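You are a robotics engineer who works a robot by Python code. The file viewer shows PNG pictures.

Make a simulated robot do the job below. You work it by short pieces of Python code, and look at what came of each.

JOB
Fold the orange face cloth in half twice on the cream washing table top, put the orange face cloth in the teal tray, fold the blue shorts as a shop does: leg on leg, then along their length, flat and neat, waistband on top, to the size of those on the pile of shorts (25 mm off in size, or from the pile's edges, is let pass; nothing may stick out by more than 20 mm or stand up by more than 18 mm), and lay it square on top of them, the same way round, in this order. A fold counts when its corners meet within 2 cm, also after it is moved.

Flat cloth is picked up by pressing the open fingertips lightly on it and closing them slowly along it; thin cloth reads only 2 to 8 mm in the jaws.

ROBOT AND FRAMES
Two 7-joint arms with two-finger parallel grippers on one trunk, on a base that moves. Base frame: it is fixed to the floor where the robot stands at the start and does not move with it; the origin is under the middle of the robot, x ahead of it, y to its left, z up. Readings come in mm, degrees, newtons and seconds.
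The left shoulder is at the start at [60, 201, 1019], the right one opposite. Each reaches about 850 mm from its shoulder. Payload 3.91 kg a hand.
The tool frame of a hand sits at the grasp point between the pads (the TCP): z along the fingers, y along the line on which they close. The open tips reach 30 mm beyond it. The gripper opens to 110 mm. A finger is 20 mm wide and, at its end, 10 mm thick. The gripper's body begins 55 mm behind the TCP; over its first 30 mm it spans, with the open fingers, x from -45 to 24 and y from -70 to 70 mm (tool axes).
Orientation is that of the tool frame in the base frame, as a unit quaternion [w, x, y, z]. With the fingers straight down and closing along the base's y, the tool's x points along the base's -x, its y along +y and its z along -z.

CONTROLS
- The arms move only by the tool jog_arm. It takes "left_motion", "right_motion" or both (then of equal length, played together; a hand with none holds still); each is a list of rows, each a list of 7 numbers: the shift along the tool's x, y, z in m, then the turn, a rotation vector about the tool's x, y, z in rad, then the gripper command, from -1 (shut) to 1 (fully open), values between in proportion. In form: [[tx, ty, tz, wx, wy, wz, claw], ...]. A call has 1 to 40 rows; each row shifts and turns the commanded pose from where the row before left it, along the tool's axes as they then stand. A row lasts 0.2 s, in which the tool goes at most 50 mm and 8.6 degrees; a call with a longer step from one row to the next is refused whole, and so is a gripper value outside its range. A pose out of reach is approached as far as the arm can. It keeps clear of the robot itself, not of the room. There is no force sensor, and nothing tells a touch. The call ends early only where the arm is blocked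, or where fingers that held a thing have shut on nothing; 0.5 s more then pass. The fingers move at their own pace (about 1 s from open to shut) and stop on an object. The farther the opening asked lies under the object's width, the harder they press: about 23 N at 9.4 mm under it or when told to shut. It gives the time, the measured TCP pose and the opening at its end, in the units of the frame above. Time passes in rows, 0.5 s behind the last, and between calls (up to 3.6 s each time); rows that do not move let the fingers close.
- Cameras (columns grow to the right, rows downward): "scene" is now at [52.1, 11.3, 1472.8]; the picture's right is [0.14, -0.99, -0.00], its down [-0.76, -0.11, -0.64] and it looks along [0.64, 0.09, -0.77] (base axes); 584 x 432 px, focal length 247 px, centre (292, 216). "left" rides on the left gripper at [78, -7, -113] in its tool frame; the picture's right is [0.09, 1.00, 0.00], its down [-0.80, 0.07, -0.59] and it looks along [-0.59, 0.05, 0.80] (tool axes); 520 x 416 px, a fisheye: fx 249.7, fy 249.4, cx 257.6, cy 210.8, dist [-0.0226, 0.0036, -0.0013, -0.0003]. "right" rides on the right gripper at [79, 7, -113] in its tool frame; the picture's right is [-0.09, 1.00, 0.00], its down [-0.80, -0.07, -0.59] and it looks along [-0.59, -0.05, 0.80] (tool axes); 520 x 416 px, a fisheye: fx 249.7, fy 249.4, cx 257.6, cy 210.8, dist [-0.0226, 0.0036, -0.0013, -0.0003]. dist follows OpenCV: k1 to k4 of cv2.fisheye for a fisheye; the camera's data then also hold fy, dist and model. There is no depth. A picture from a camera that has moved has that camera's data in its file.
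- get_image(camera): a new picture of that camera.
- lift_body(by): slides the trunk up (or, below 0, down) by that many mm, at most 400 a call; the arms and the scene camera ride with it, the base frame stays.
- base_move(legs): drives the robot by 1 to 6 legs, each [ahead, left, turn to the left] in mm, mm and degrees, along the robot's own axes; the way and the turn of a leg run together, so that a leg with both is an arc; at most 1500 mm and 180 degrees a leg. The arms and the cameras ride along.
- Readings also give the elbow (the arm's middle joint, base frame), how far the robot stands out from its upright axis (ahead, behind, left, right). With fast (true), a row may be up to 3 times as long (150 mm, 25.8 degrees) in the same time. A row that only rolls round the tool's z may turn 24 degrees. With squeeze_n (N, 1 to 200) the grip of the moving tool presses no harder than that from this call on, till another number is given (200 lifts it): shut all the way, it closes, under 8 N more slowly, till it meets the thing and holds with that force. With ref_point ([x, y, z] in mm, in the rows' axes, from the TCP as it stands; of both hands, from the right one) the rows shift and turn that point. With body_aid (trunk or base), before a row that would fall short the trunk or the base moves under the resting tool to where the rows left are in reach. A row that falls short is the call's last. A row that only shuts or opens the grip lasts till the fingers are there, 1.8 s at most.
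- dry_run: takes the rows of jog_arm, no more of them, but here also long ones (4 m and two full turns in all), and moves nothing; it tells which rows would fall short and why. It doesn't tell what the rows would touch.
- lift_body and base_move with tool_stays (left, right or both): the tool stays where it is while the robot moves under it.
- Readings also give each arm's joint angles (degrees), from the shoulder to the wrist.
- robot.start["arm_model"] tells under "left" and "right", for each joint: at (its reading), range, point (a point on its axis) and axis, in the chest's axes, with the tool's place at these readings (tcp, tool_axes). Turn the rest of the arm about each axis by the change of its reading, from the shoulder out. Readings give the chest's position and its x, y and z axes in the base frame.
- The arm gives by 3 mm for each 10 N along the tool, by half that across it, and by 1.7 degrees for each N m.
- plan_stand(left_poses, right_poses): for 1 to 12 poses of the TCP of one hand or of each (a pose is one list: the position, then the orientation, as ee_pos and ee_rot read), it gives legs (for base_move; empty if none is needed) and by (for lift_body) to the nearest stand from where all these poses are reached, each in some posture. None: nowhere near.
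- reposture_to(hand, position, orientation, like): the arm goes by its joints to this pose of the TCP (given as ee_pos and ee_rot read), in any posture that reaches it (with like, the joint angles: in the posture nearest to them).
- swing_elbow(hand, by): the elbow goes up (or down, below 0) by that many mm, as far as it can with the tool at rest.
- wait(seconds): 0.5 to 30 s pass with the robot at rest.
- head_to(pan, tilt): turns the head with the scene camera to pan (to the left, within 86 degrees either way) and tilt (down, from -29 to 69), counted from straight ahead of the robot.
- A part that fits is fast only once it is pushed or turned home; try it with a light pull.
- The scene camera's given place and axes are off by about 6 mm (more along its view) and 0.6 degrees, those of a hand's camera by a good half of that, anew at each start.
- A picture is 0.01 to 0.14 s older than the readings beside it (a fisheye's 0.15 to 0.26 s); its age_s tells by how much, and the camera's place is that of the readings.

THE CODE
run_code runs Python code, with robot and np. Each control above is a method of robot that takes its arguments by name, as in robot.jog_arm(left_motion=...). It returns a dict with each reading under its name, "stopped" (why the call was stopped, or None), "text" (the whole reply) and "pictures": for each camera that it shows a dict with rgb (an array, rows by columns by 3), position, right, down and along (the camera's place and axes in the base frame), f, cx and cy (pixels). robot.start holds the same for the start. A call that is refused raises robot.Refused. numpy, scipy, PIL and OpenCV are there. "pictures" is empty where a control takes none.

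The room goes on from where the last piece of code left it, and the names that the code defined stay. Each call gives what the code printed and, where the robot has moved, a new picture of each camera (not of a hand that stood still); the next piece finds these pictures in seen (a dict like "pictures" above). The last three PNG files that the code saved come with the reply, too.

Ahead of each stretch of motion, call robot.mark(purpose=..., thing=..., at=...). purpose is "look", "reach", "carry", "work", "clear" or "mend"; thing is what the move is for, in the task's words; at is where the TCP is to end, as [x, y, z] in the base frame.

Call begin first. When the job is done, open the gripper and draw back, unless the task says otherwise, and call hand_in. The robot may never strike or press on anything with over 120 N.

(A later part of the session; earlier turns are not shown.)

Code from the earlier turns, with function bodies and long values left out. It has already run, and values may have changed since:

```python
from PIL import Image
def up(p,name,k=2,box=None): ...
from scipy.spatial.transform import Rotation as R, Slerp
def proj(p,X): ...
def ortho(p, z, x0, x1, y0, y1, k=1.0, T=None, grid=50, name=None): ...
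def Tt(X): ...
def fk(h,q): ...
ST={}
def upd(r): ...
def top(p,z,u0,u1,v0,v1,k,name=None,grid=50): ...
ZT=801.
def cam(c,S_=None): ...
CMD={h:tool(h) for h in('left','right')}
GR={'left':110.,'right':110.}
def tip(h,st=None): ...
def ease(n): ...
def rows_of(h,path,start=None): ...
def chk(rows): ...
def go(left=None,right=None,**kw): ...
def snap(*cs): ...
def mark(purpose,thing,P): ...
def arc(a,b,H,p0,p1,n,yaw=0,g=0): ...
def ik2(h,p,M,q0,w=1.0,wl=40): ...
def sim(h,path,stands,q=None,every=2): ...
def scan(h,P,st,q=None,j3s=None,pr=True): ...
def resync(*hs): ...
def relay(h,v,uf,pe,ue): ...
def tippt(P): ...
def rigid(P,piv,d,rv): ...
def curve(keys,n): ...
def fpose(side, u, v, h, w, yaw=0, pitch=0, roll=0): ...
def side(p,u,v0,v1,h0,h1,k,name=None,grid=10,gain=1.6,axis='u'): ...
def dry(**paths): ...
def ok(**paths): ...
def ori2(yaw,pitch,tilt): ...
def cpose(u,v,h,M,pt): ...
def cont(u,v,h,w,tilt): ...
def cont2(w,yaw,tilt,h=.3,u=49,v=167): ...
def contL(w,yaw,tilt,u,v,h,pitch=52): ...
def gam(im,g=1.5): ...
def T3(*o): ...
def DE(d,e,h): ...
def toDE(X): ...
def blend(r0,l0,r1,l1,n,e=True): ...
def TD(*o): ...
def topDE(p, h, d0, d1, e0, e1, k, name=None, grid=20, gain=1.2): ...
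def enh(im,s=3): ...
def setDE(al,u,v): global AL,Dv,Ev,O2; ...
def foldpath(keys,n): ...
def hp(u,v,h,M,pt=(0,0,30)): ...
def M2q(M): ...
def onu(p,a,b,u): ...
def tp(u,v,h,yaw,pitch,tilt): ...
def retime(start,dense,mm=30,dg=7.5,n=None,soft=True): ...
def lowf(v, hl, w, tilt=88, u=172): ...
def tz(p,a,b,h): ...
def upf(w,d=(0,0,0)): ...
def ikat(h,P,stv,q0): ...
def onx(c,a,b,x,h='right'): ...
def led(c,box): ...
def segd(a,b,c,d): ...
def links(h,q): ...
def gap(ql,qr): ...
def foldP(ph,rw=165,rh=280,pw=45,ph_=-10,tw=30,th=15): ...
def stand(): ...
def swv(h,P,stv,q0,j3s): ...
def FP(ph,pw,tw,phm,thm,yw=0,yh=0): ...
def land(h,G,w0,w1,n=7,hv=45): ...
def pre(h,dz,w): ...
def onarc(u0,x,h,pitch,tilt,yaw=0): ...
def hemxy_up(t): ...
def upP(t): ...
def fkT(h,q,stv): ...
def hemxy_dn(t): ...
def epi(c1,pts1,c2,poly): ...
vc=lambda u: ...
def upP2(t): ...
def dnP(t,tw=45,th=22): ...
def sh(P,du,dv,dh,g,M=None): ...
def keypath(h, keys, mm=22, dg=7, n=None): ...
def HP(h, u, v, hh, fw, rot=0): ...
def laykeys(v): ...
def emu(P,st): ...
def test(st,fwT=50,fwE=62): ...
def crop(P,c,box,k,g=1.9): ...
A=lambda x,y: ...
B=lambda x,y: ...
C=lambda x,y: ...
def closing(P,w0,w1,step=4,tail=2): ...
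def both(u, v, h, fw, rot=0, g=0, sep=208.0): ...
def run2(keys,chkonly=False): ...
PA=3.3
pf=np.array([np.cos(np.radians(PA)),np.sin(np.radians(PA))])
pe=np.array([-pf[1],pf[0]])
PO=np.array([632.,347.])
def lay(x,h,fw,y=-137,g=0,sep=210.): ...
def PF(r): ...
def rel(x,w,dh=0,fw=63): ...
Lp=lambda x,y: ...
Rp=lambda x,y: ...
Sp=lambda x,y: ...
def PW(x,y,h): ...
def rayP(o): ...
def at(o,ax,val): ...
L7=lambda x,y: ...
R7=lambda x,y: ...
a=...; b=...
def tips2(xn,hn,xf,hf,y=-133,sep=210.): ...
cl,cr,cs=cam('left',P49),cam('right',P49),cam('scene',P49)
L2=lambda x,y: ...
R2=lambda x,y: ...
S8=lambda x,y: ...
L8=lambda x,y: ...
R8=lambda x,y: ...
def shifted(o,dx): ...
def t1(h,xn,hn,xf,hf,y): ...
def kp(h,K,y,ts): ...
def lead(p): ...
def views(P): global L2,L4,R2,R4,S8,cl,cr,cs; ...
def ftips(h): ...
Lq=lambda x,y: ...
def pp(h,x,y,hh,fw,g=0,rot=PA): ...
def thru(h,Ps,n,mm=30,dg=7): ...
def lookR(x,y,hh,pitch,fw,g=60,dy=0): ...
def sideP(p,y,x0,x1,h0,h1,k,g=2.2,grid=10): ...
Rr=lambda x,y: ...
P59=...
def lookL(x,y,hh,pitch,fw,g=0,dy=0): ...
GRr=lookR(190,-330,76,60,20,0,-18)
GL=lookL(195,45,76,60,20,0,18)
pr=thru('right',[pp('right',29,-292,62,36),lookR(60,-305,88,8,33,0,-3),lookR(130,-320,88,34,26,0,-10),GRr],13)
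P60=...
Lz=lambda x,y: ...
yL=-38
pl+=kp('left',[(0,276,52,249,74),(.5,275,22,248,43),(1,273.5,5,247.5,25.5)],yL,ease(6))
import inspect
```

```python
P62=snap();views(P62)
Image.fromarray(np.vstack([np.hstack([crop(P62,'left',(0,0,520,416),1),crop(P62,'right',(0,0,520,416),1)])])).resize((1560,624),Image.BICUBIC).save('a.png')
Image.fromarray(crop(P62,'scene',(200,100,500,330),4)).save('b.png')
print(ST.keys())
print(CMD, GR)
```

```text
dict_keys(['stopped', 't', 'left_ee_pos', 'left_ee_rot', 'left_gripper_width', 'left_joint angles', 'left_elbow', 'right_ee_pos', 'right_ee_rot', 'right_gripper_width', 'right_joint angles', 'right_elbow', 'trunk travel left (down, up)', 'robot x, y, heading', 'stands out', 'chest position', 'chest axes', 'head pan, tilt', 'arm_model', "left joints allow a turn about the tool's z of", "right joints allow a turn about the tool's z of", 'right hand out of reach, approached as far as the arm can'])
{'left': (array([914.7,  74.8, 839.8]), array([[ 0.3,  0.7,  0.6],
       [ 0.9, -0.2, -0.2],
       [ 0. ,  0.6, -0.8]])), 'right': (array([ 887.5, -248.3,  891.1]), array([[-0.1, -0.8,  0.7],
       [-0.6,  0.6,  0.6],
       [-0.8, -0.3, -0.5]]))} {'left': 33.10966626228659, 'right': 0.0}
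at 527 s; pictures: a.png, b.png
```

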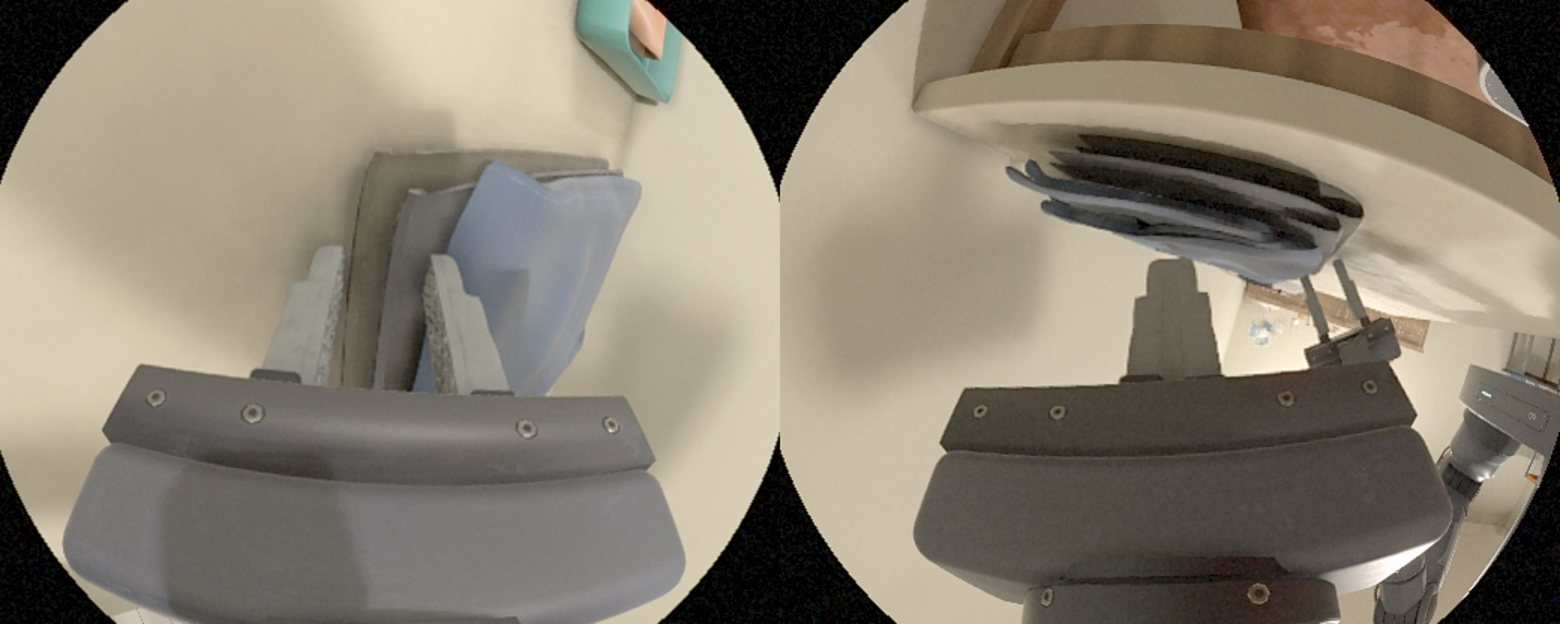

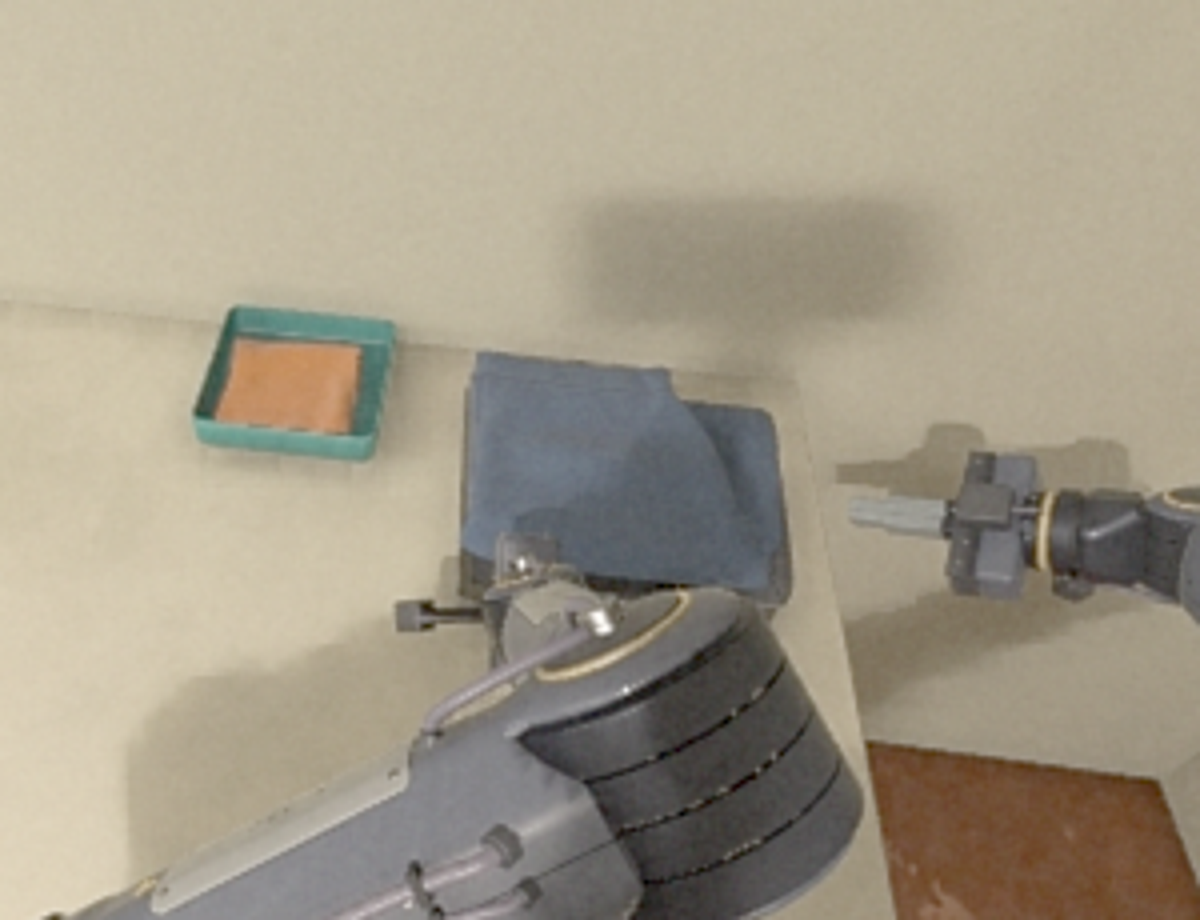

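```python
K=[(0,273.5,5,247.5,25.5),(1,268,5.5,256,25.5)]
ts=ease(6)
path=kp('left',K,-38,ts)
for p in path: print(np.round(p[0],1),round(p[2],1))
print(np.degrees(np.arctan2(20.5,26)),np.degrees(np.arctan2(20,12)))
path2=[(p[0],p[1],path[min(i+1,len(path)-1)][2]) for i,p in enumerate(path)]
print(chk(rows_of('left',path2)))
print(ok(left=path2))
print([np.round(np.diff([p[2] for p in path2]),1)])
```

```text
[913.8  75.  839.2] 31.8
[912.5  75.5 838.3] 29.9
[910.9  76.  836.9] 27.8
[909.1  76.6 835.2] 25.8
[907.6  77.1 833.4] 24.3
[906.5  77.5 831.9] 23.3
38.25442035251718 59.03624346792648
(6, np.float64(2.5), np.float64(4.5))
every row is in reach
True
[array([-2.1, -1.9, -1.5, -1. ,  0. ])]
at 527 s; pictures: scene
```

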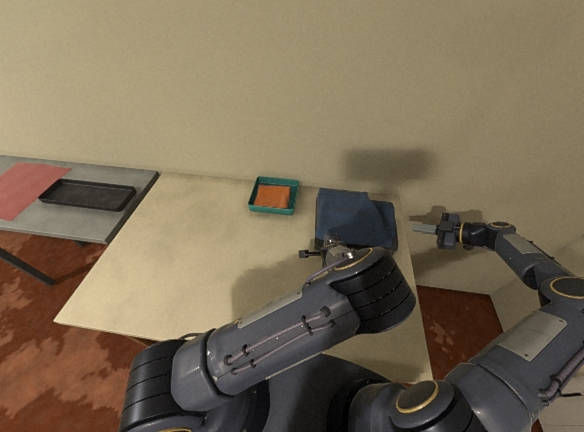

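```python
K=[(0,273.5,5,247.5,25.5),(1,268.5,6.7,256,25.5)]
path=kp('left',K,-38,ease(6))
path2=[(p[0],p[1],path[min(i+1,len(path)-1)][2]) for i,p in enumerate(path)]
mark('mend','pile of shorts (square it)',path2[-1])
go(left=path2)
print(ftips('left'))
P63=snap();views(P63)
Image.fromarray(np.hstack([crop(P62,'left',(160,70,440,290),3),crop(P63,'left',(160,70,440,290),3)])).save('a.png')
Image.fromarray(np.vstack([crop(P62,'right',(130,70,420,240),4),crop(P63,'right',(130,70,420,240),4)])).save('b.png')
Image.fromarray(np.hstack([crop(P62,'scene',(295,170,415,270),6),crop(P63,'scene',(295,170,415,270),6)])).save('c.png')
```

```text
left t 529.1 tip [372.2 293.6  18.8] cmd [372.4 294.   16.1] rot err 0.5 w 24.2 q [-76.  99. -48.  99.  45. -17. -59.] chest z 1115.5
[[256.0, -38.0, 29.0], [269.0, -38.0, 9.0]]
at 529 s; pictures: scene, left, a.png, b.png, c.png
```

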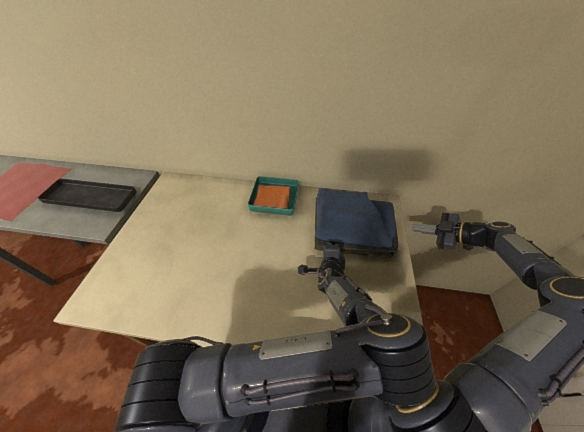

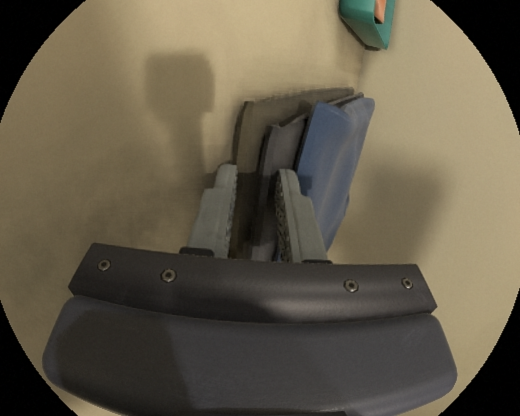

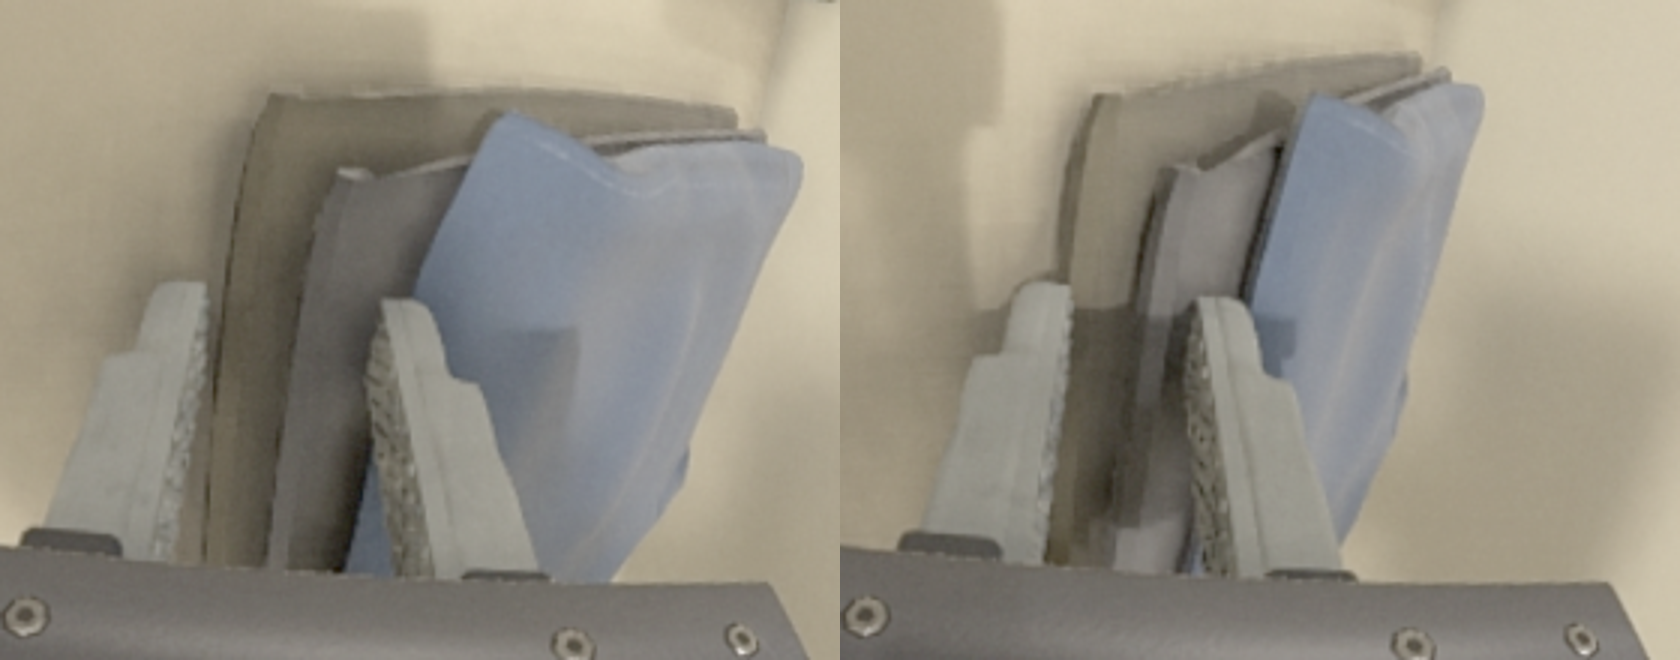

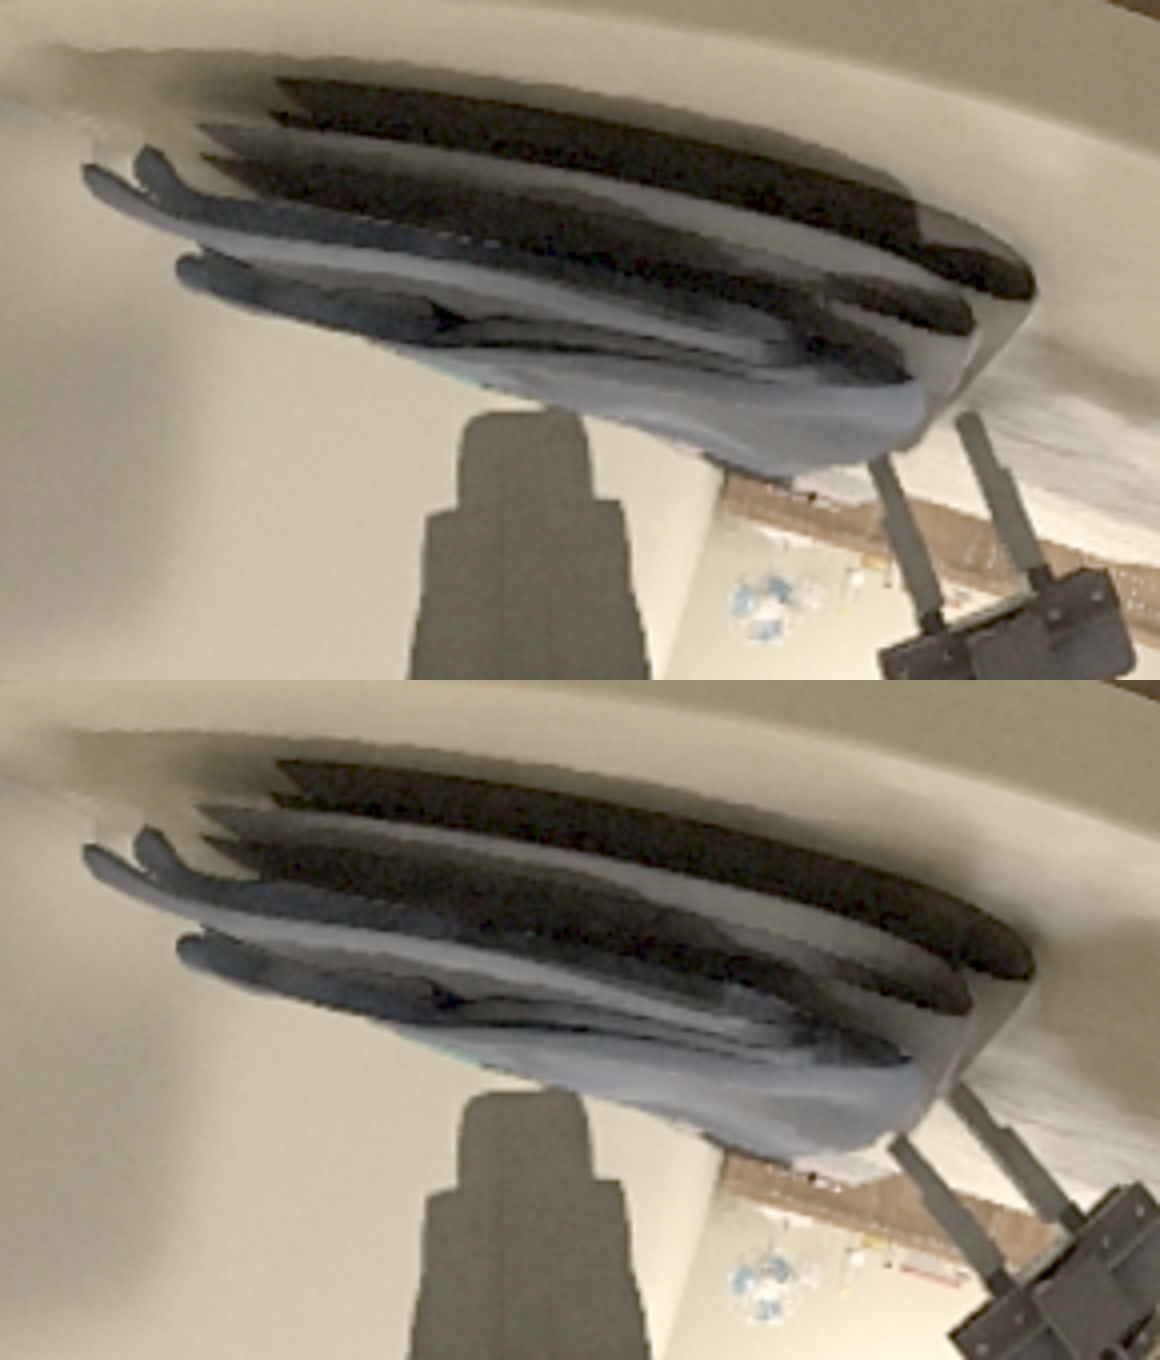

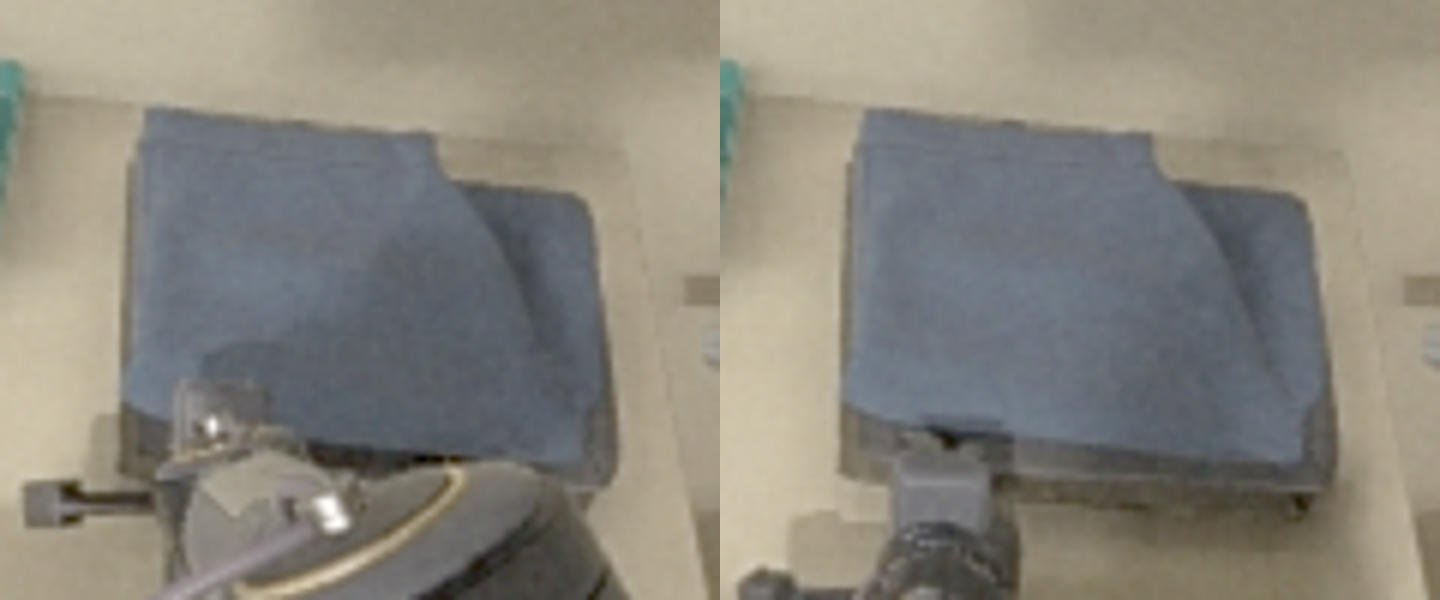

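```python
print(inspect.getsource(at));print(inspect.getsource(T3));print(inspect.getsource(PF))
c62=cam('left',P62);c63=cam('left',P63)
A=lambda x,y:(c62,160+x/3,70+y/3);B=lambda x,y:(c63,160+(x-840)/3,70+y/3)
for n,a,b,h in [('top near-left',(340,170),(1172,168),27),('low near-left',(272,95),(1095,95),8),('crotch',(508,113),(1316,96),38),('waist left',(802,165),(1483,92),42),('top far-left',(765,133),(1450,72),27),('low far-left',(735,110),(1420,58),8)]:
    print(n,at(A(*a),'h',h),at(B(*b),'h',h))
a=top(cam('scene',P62),ZT+40,330,700,10,400,2);b=top(cam('scene',P63),ZT+40,330,700,10,400,2)
print(type(a))
Image.fromarray(np.hstack([gam(np.array(a),1.9),gam(np.array(b),1.9)])).save('a.png')
```

```text
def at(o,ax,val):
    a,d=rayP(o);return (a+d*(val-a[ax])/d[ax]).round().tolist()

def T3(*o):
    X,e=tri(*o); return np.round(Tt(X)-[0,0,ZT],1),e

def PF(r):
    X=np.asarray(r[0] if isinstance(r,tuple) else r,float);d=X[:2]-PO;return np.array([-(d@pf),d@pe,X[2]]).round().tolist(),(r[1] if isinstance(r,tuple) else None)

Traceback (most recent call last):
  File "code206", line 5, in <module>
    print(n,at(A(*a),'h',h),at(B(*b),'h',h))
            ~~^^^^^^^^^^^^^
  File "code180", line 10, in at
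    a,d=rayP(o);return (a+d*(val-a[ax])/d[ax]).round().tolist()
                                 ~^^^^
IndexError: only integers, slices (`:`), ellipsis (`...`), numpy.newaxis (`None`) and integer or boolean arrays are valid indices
at 529 s; pictures: none, as the robot has not moved
```

```python
for n,a,b,h in [('top near-left',(340,170),(1172,168),27),('low near-left',(272,95),(1095,95),8),('crotch',(508,113),(1316,96),38),('waist left',(802,165),(1483,92),42),('top far-left',(765,133),(1450,72),27),('low far-left',(735,110),(1420,58),8)]:
    print(n,at(A(*a),2,h),at(B(*b),2,h))
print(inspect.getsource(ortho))
a=top(cam('scene',P62),ZT+40,330,700,10,400,2);b=top(cam('scene',P63),ZT+40,330,700,10,400,2)
print(type(a))
Image.fromarray(np.hstack([gam(np.array(a),1.9),gam(np.array(b),1.9)])).save('a.png')
```

```text
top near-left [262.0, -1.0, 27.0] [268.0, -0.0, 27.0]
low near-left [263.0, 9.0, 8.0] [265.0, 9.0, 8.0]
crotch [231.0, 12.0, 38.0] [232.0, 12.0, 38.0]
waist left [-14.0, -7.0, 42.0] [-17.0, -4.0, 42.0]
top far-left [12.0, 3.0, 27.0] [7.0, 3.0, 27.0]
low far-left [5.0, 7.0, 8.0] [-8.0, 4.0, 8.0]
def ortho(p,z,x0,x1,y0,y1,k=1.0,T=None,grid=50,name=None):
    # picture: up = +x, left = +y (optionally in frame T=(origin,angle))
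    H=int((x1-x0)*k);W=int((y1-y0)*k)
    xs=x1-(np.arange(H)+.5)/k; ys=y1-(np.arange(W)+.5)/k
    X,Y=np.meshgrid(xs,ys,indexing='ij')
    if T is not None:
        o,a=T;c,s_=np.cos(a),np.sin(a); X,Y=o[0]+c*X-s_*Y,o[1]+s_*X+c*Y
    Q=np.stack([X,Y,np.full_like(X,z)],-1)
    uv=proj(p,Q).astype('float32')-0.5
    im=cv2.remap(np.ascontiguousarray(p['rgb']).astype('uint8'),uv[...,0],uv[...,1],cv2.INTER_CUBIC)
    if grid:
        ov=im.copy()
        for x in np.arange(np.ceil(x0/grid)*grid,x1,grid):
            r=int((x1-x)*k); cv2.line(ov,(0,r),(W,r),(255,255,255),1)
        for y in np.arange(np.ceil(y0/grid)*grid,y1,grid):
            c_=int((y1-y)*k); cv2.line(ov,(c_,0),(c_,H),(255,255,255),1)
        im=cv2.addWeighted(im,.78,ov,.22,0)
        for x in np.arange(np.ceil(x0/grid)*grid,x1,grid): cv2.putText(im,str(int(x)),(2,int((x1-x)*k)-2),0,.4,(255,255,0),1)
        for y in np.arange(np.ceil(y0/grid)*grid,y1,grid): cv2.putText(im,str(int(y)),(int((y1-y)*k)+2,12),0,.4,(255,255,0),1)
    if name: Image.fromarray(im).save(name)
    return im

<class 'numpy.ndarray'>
at 529 s; pictures: a.png
```

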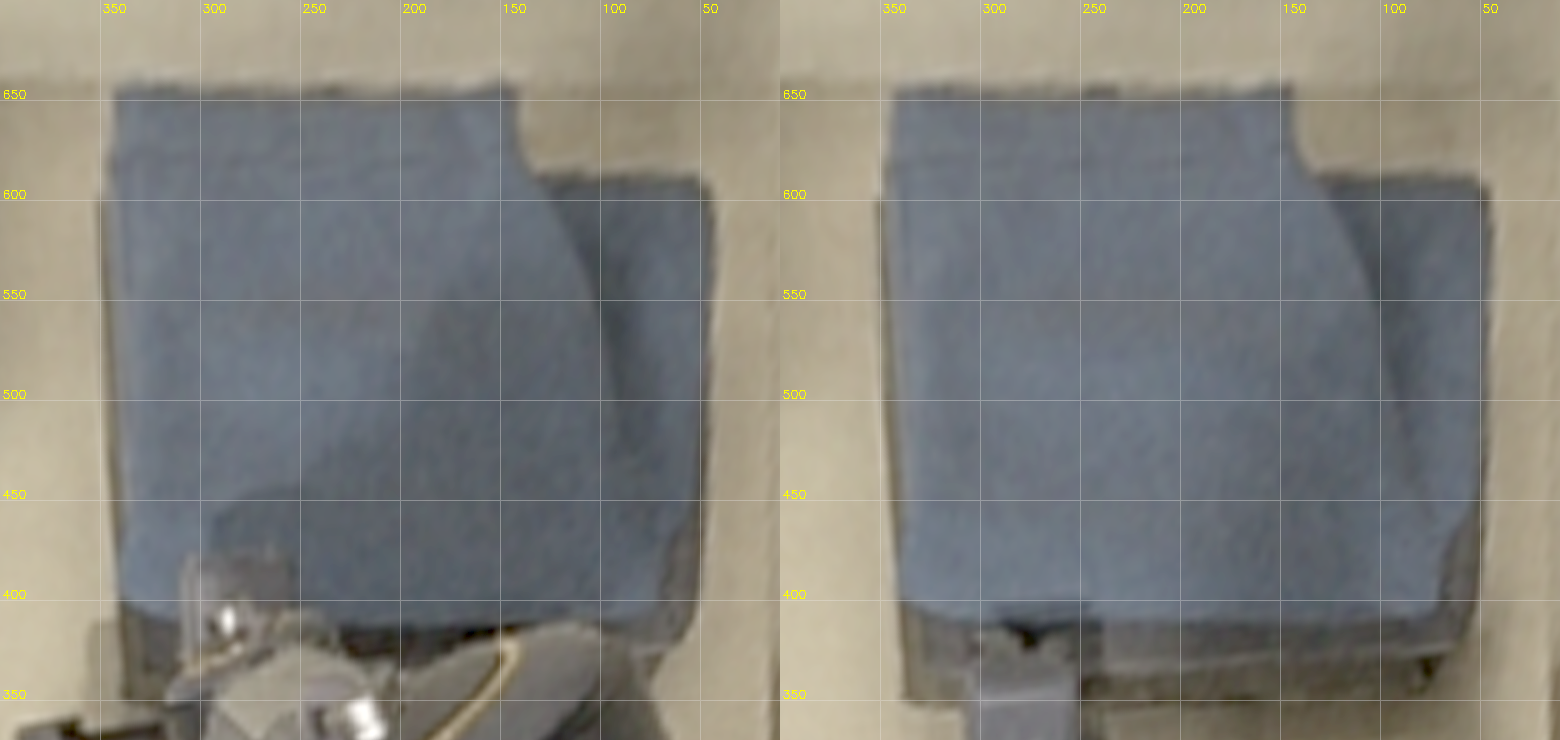

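```python
fr=[robot.get_image(camera='right')['pictures']['right'] for _ in range(4)]
avg=np.mean([f['rgb'].astype(float) for f in fr],0).astype('uint8')
PA_={'right':dict(fr[0],rgb=avg)}
Image.fromarray(crop(PA_,'right',(140,80,260,170),12,2.4)).save('a.png')
Image.fromarray(sideP(cam('right',P63),-300,-30,290,0,80,5)).save('b.png')
print(PF(Tt(np.array(fr[0]['position']))-[0,0,ZT]))
for n in range(52,64):
    P=globals().get('P%d'%n)
    if P: print(n,PF(Tt(np.array(P['right']['position']))-[0,0,ZT])[0],PF(Tt(np.array(P['left']['position']))-[0,0,ZT])[0])
```

```text
([247.0, -483.0, 77.0], None)
52 [328.0, -315.0, 149.0] [290.0, 52.0, 165.0]
53 [328.0, -315.0, 149.0] [314.0, 52.0, 155.0]
54 [159.0, -273.0, 212.0] [171.0, 57.0, 203.0]
55 [88.0, -267.0, 149.0] [105.0, 66.0, 134.0]
56 [246.0, -484.0, 90.0] [180.0, 63.0, 212.0]
57 [203.0, -318.0, 166.0] [163.0, 65.0, 148.0]
58 [185.0, -253.0, 166.0] [220.0, 66.0, 166.0]
59 [120.0, -370.0, 139.0] [267.0, 72.0, 177.0]
60 [248.0, -483.0, 77.0] [253.0, 199.0, 78.0]
61 [248.0, -483.0, 78.0] [356.0, 41.0, 127.0]
62 [248.0, -483.0, 78.0] [356.0, 41.0, 127.0]
63 [247.0, -483.0, 77.0] [386.0, 40.0, 92.0]
at 529 s; pictures: a.png, b.png
```

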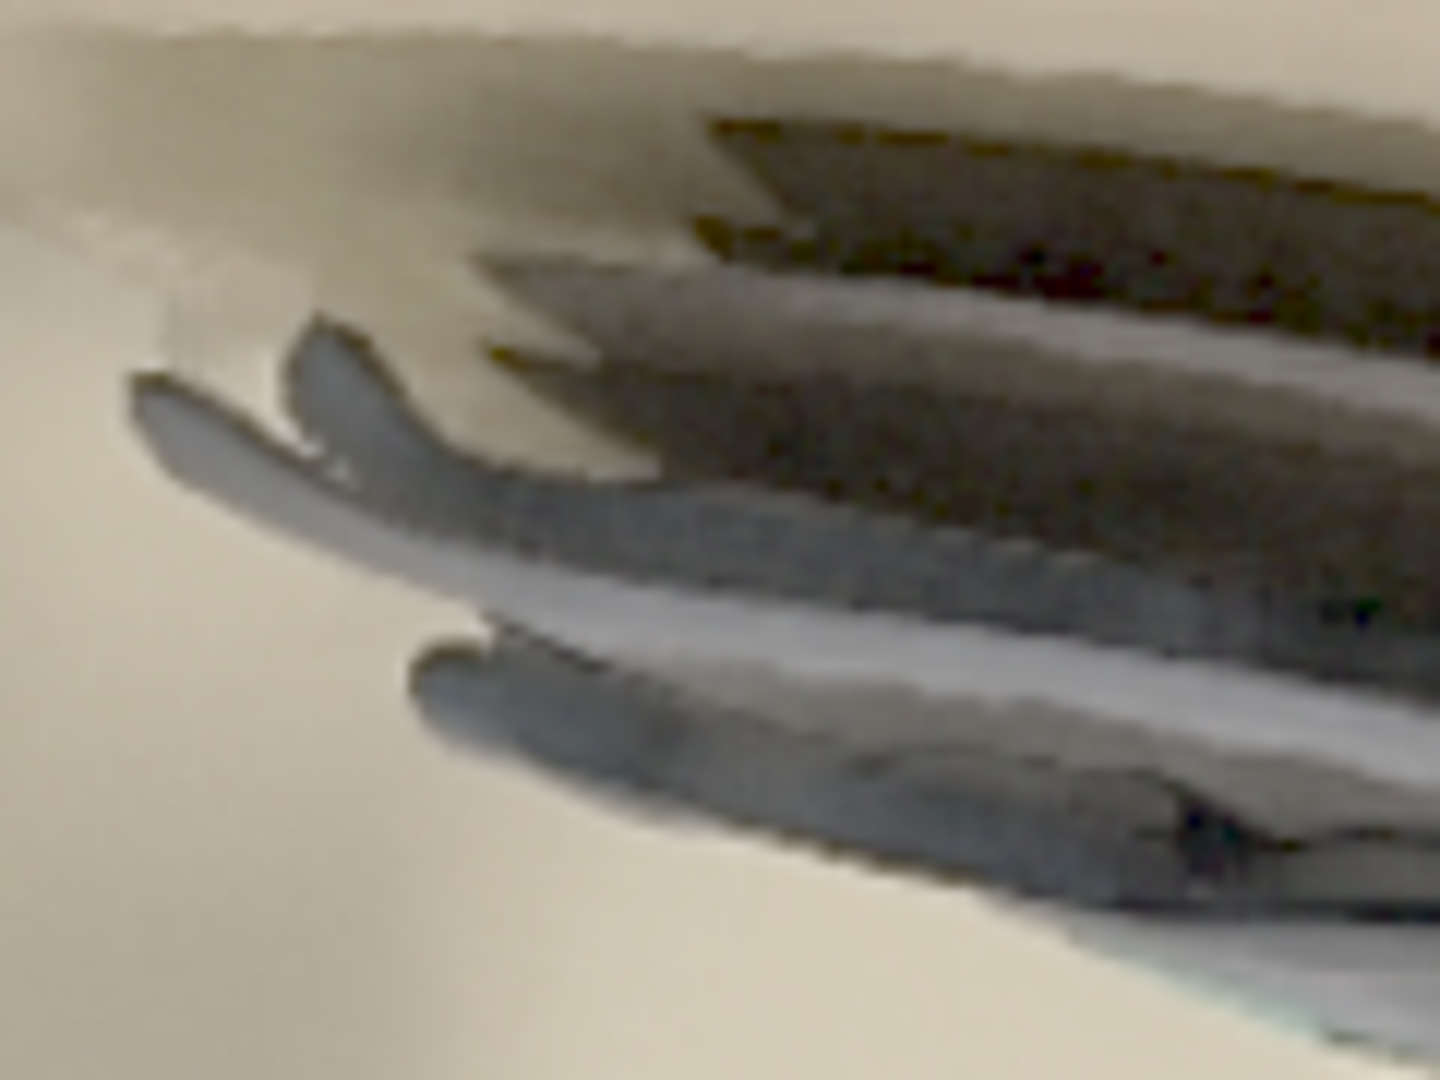

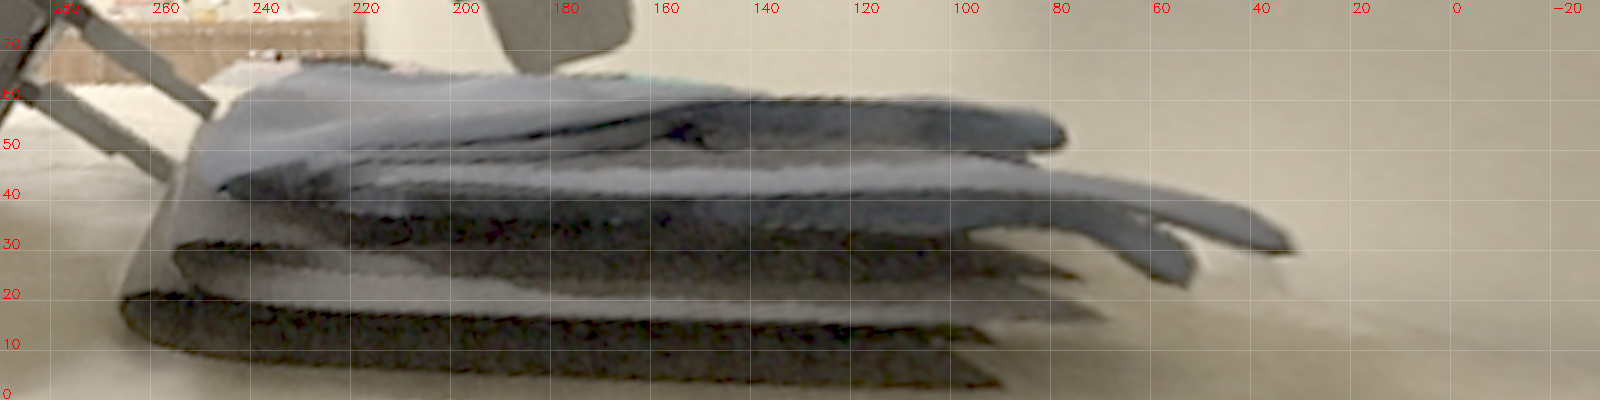

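```python
ims=[]
for n in (55,56,57,58,59,60):
    P=globals()['P%d'%n];c=cam('right',P)
    uv=proj(c,PW(45,-298,30)[None])[0]
    x,y=int(uv[0]),int(uv[1]);print(n,uv)
    ims.append(crop(P,'right',(x-40,y-40,x+40,y+40),7,2.3))
Image.fromarray(np.vstack([np.hstack(ims[:3]),np.hstack(ims[3:])])).save('a.png')
Image.fromarray(crop(P59,'right',(0,0,520,416),3)).save('b.png')
```

```text
55 [344.6   6. ]
56 [171.  122.1]
57 [170.4  99.1]
58 [173.8  17.6]
59 [277.5 183.6]
60 [160.1 113.7]
at 529 s; pictures: a.png, b.png
```

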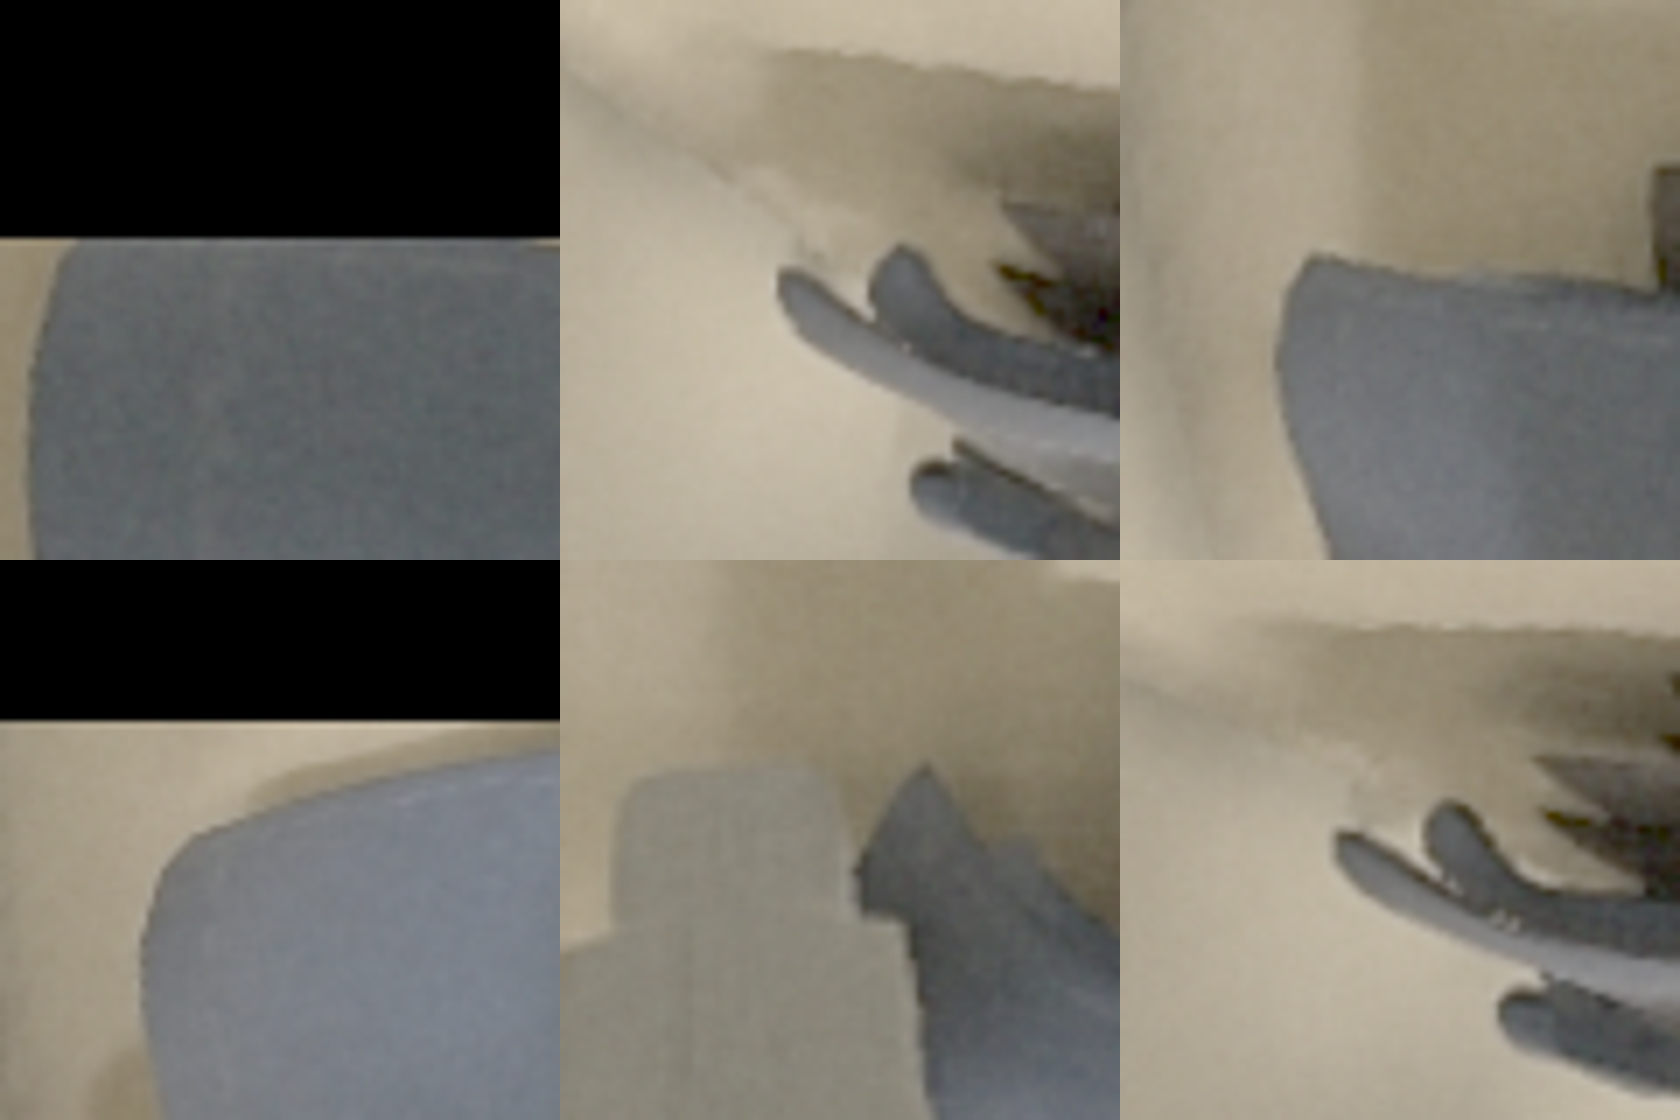

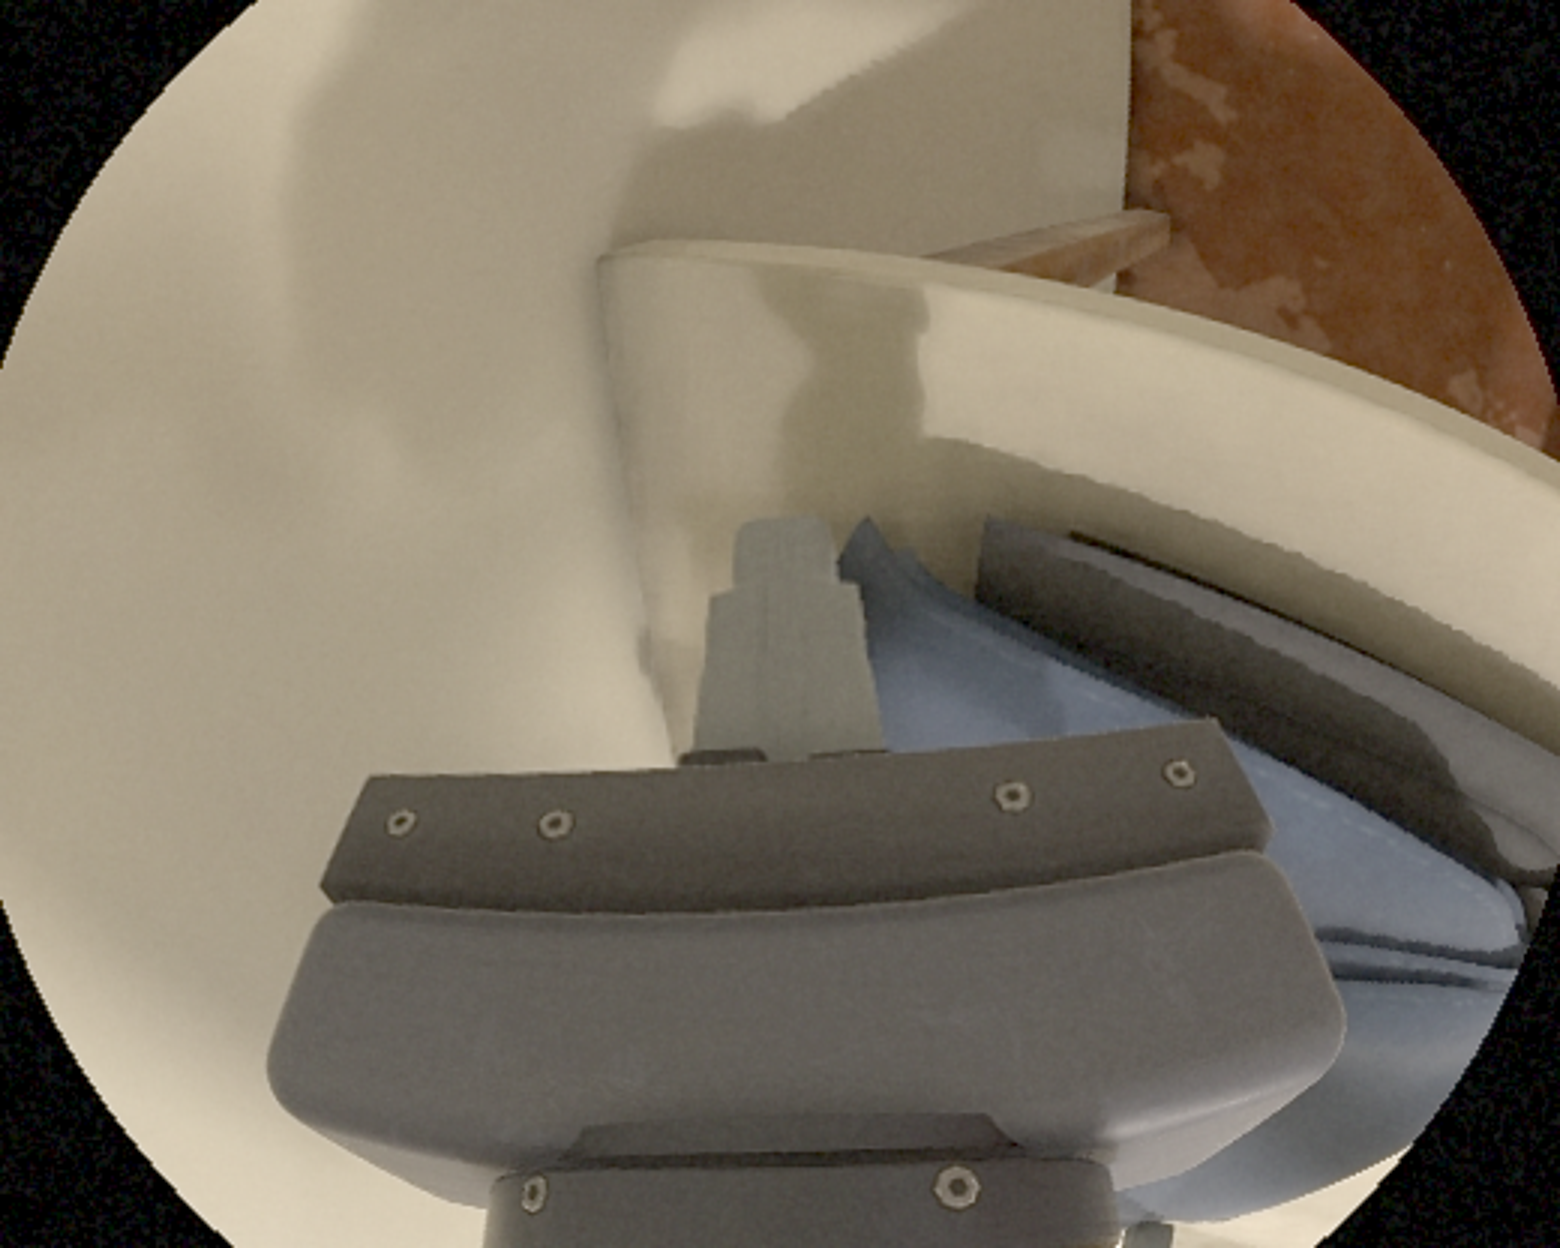

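```python
c59,c60=cam('right',P59),cam('right',P60)
U=T3((c59,867/3,516/3),(c60,120+217/7,73+275/7));Lw=T3((c59,912/3,549/3),(c60,120+327/7,73+242/7));S=T3((c59,988/3,518/3),(c60,120+417/7,73+200/7))
print(PF(U),PF(Lw),PF(S),np.linalg.norm(U[0]-Lw[0]))
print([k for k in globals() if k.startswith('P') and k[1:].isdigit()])
P0_=globals().get('P1') or robot.start['pictures']
print(P0_.keys())
```

```text
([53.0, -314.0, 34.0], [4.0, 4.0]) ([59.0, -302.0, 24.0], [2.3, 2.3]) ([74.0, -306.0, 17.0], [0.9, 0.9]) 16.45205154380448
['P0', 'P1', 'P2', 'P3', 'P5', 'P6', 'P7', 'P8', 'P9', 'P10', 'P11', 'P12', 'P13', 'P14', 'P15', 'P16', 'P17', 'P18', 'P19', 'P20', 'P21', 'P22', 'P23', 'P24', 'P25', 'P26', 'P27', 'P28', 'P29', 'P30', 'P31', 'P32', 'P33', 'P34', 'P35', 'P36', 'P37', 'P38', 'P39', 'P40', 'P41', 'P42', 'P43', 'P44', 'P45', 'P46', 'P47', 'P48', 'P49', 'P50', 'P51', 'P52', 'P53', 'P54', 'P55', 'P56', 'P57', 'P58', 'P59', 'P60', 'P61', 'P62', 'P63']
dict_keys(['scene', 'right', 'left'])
at 529 s; pictures: none, as the robot has not moved
```

```python
K=[(0,268.5,6.7,256,25.5),(1,273,15,256,35),(2,285,35,262,56),(3,310,75,278,95)]
up1=kp('left',K,-38,[.5,1,1.5,2,2.5,3])
for p in up1: print(np.round(p[0],1),round(p[2],1))
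print(chk(rows_of('left',up1)))
ok(left=up1)
print(ST['left_elbow'],ST['right_elbow'],ST['chest position'])
```

```text
[906.9  77.4 838. ] 23.9
[906.9  77.4 845.4] 26.2
[904.9  78.  855.3] 28.6
[900.8  79.4 868.7] 31.1
[894.6  81.5 887.3] 34.2
[885.5  84.5 911.4] 37.7
(6, np.float64(26.0), np.float64(5.5))
every row is in reach
[532.0, 154.0, 1179.0] [525.0, -214.0, 1136.0] [448.1, 315.9, 1115.5]
at 529 s; pictures: scene
```

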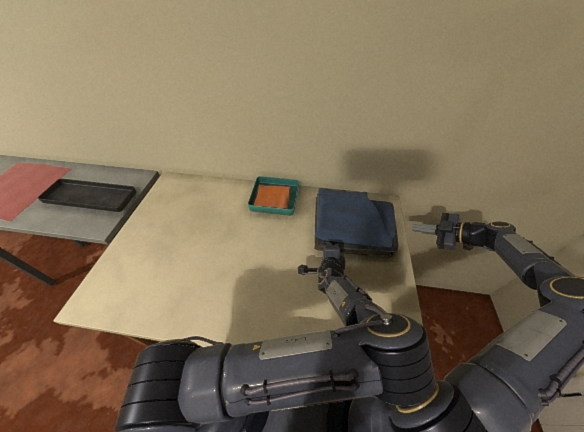

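```python
sv=(CMD['left'],GR['left'])
first=up1[:3]
CMD['left']=first[-1][:2];GR['left']=first[-1][2]
endL=(*HP('left',340,500,215,30,0),80)
rest=thru('left',[up1[-1],(*HP('left',335,380,165,28,PA),60),endL],11)
CMD['left'],GR['left']=sv
pathL=first+rest
print(chk(rows_of('left',pathL)))
for p in pathL: print(np.round(Tt(tippt(p))-[0,0,ZT]),round(p[2]))
print(tip('right'))
for e in [(*tp(400,-30,215,90+PA,30,-35),80),(*tp(400,-30,215,90+PA+20,25,-30),80),(*tp(400,-30,215,90+PA-20,30,-30),80)]:
    print(np.degrees(R.from_matrix(CMD['right'][1].T@e[1]).magnitude()), np.round(e[1][:,2],2))
print(np.round(CMD['right'][1][:,2],2))
ok(left=pathL)
```

```text
(14, np.float64(31.9), np.float64(7.3))
[372. 294.  19.] 24
[370. 294.  25.] 26
[367. 294.  33.] 29
[358. 291.  46.] 31
[343. 290.  73.] 36
[339. 300. 101.] 42
[337. 322. 124.] 48
[336. 347. 143.] 53
[335. 373. 161.] 59
[335. 401. 177.] 64
[336. 430. 191.] 69
[337. 459. 203.] 74
[339. 489. 212.] 78
[340. 500. 215.] 80
[461.2   5.9  68.8]
30.595767078588423 [ 0.6  0.3 -0.7]
39.99750721268449 [ 0.4  0.4 -0.8]
32.44064919072485 [ 0.7  0.1 -0.8]
[ 0.7  0.6 -0.5]
every row is in reach
at 529 s; pictures: scene
```

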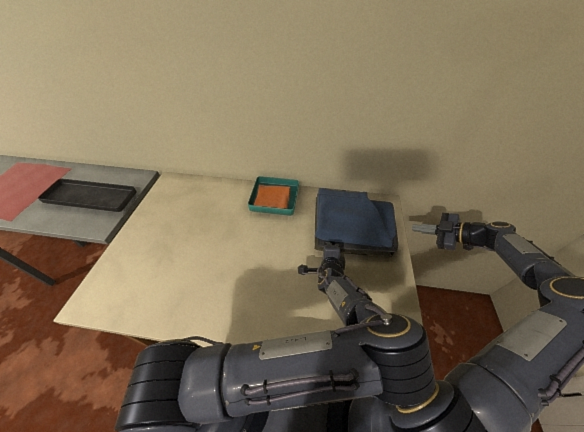

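```python
mark('clear','pile of shorts',pathL[-1])
go(left=pathL)
P64=snap();views(P64)
a=top(cam('scene',P64),ZT+40,330,700,10,400,2.2);b=top(cam('scene',P64),ZT+26,330,700,10,400,2.2)
Image.fromarray(np.hstack([gam(a,2.1),gam(b,2.1)])).save('a.png')
Image.fromarray(np.vstack([sideP(cam('right',P62),-300,-30,290,0,80,5),sideP(cam('right',P64),-300,-30,290,0,80,5)])).save('b.png')
Image.fromarray(crop(P64,'scene',(235,165,415,275),9,2.0)).save('c.png')
```

```text
left t 532.4 tip [339.3 499.6 215.6] cmd [340. 500. 215.] rot err 0.2 w 78.5 q [-58.  34. -57. 116.  13.  17. -94.] chest z 1115.0
at 532 s; pictures: scene, left, a.png, b.png, c.png
```

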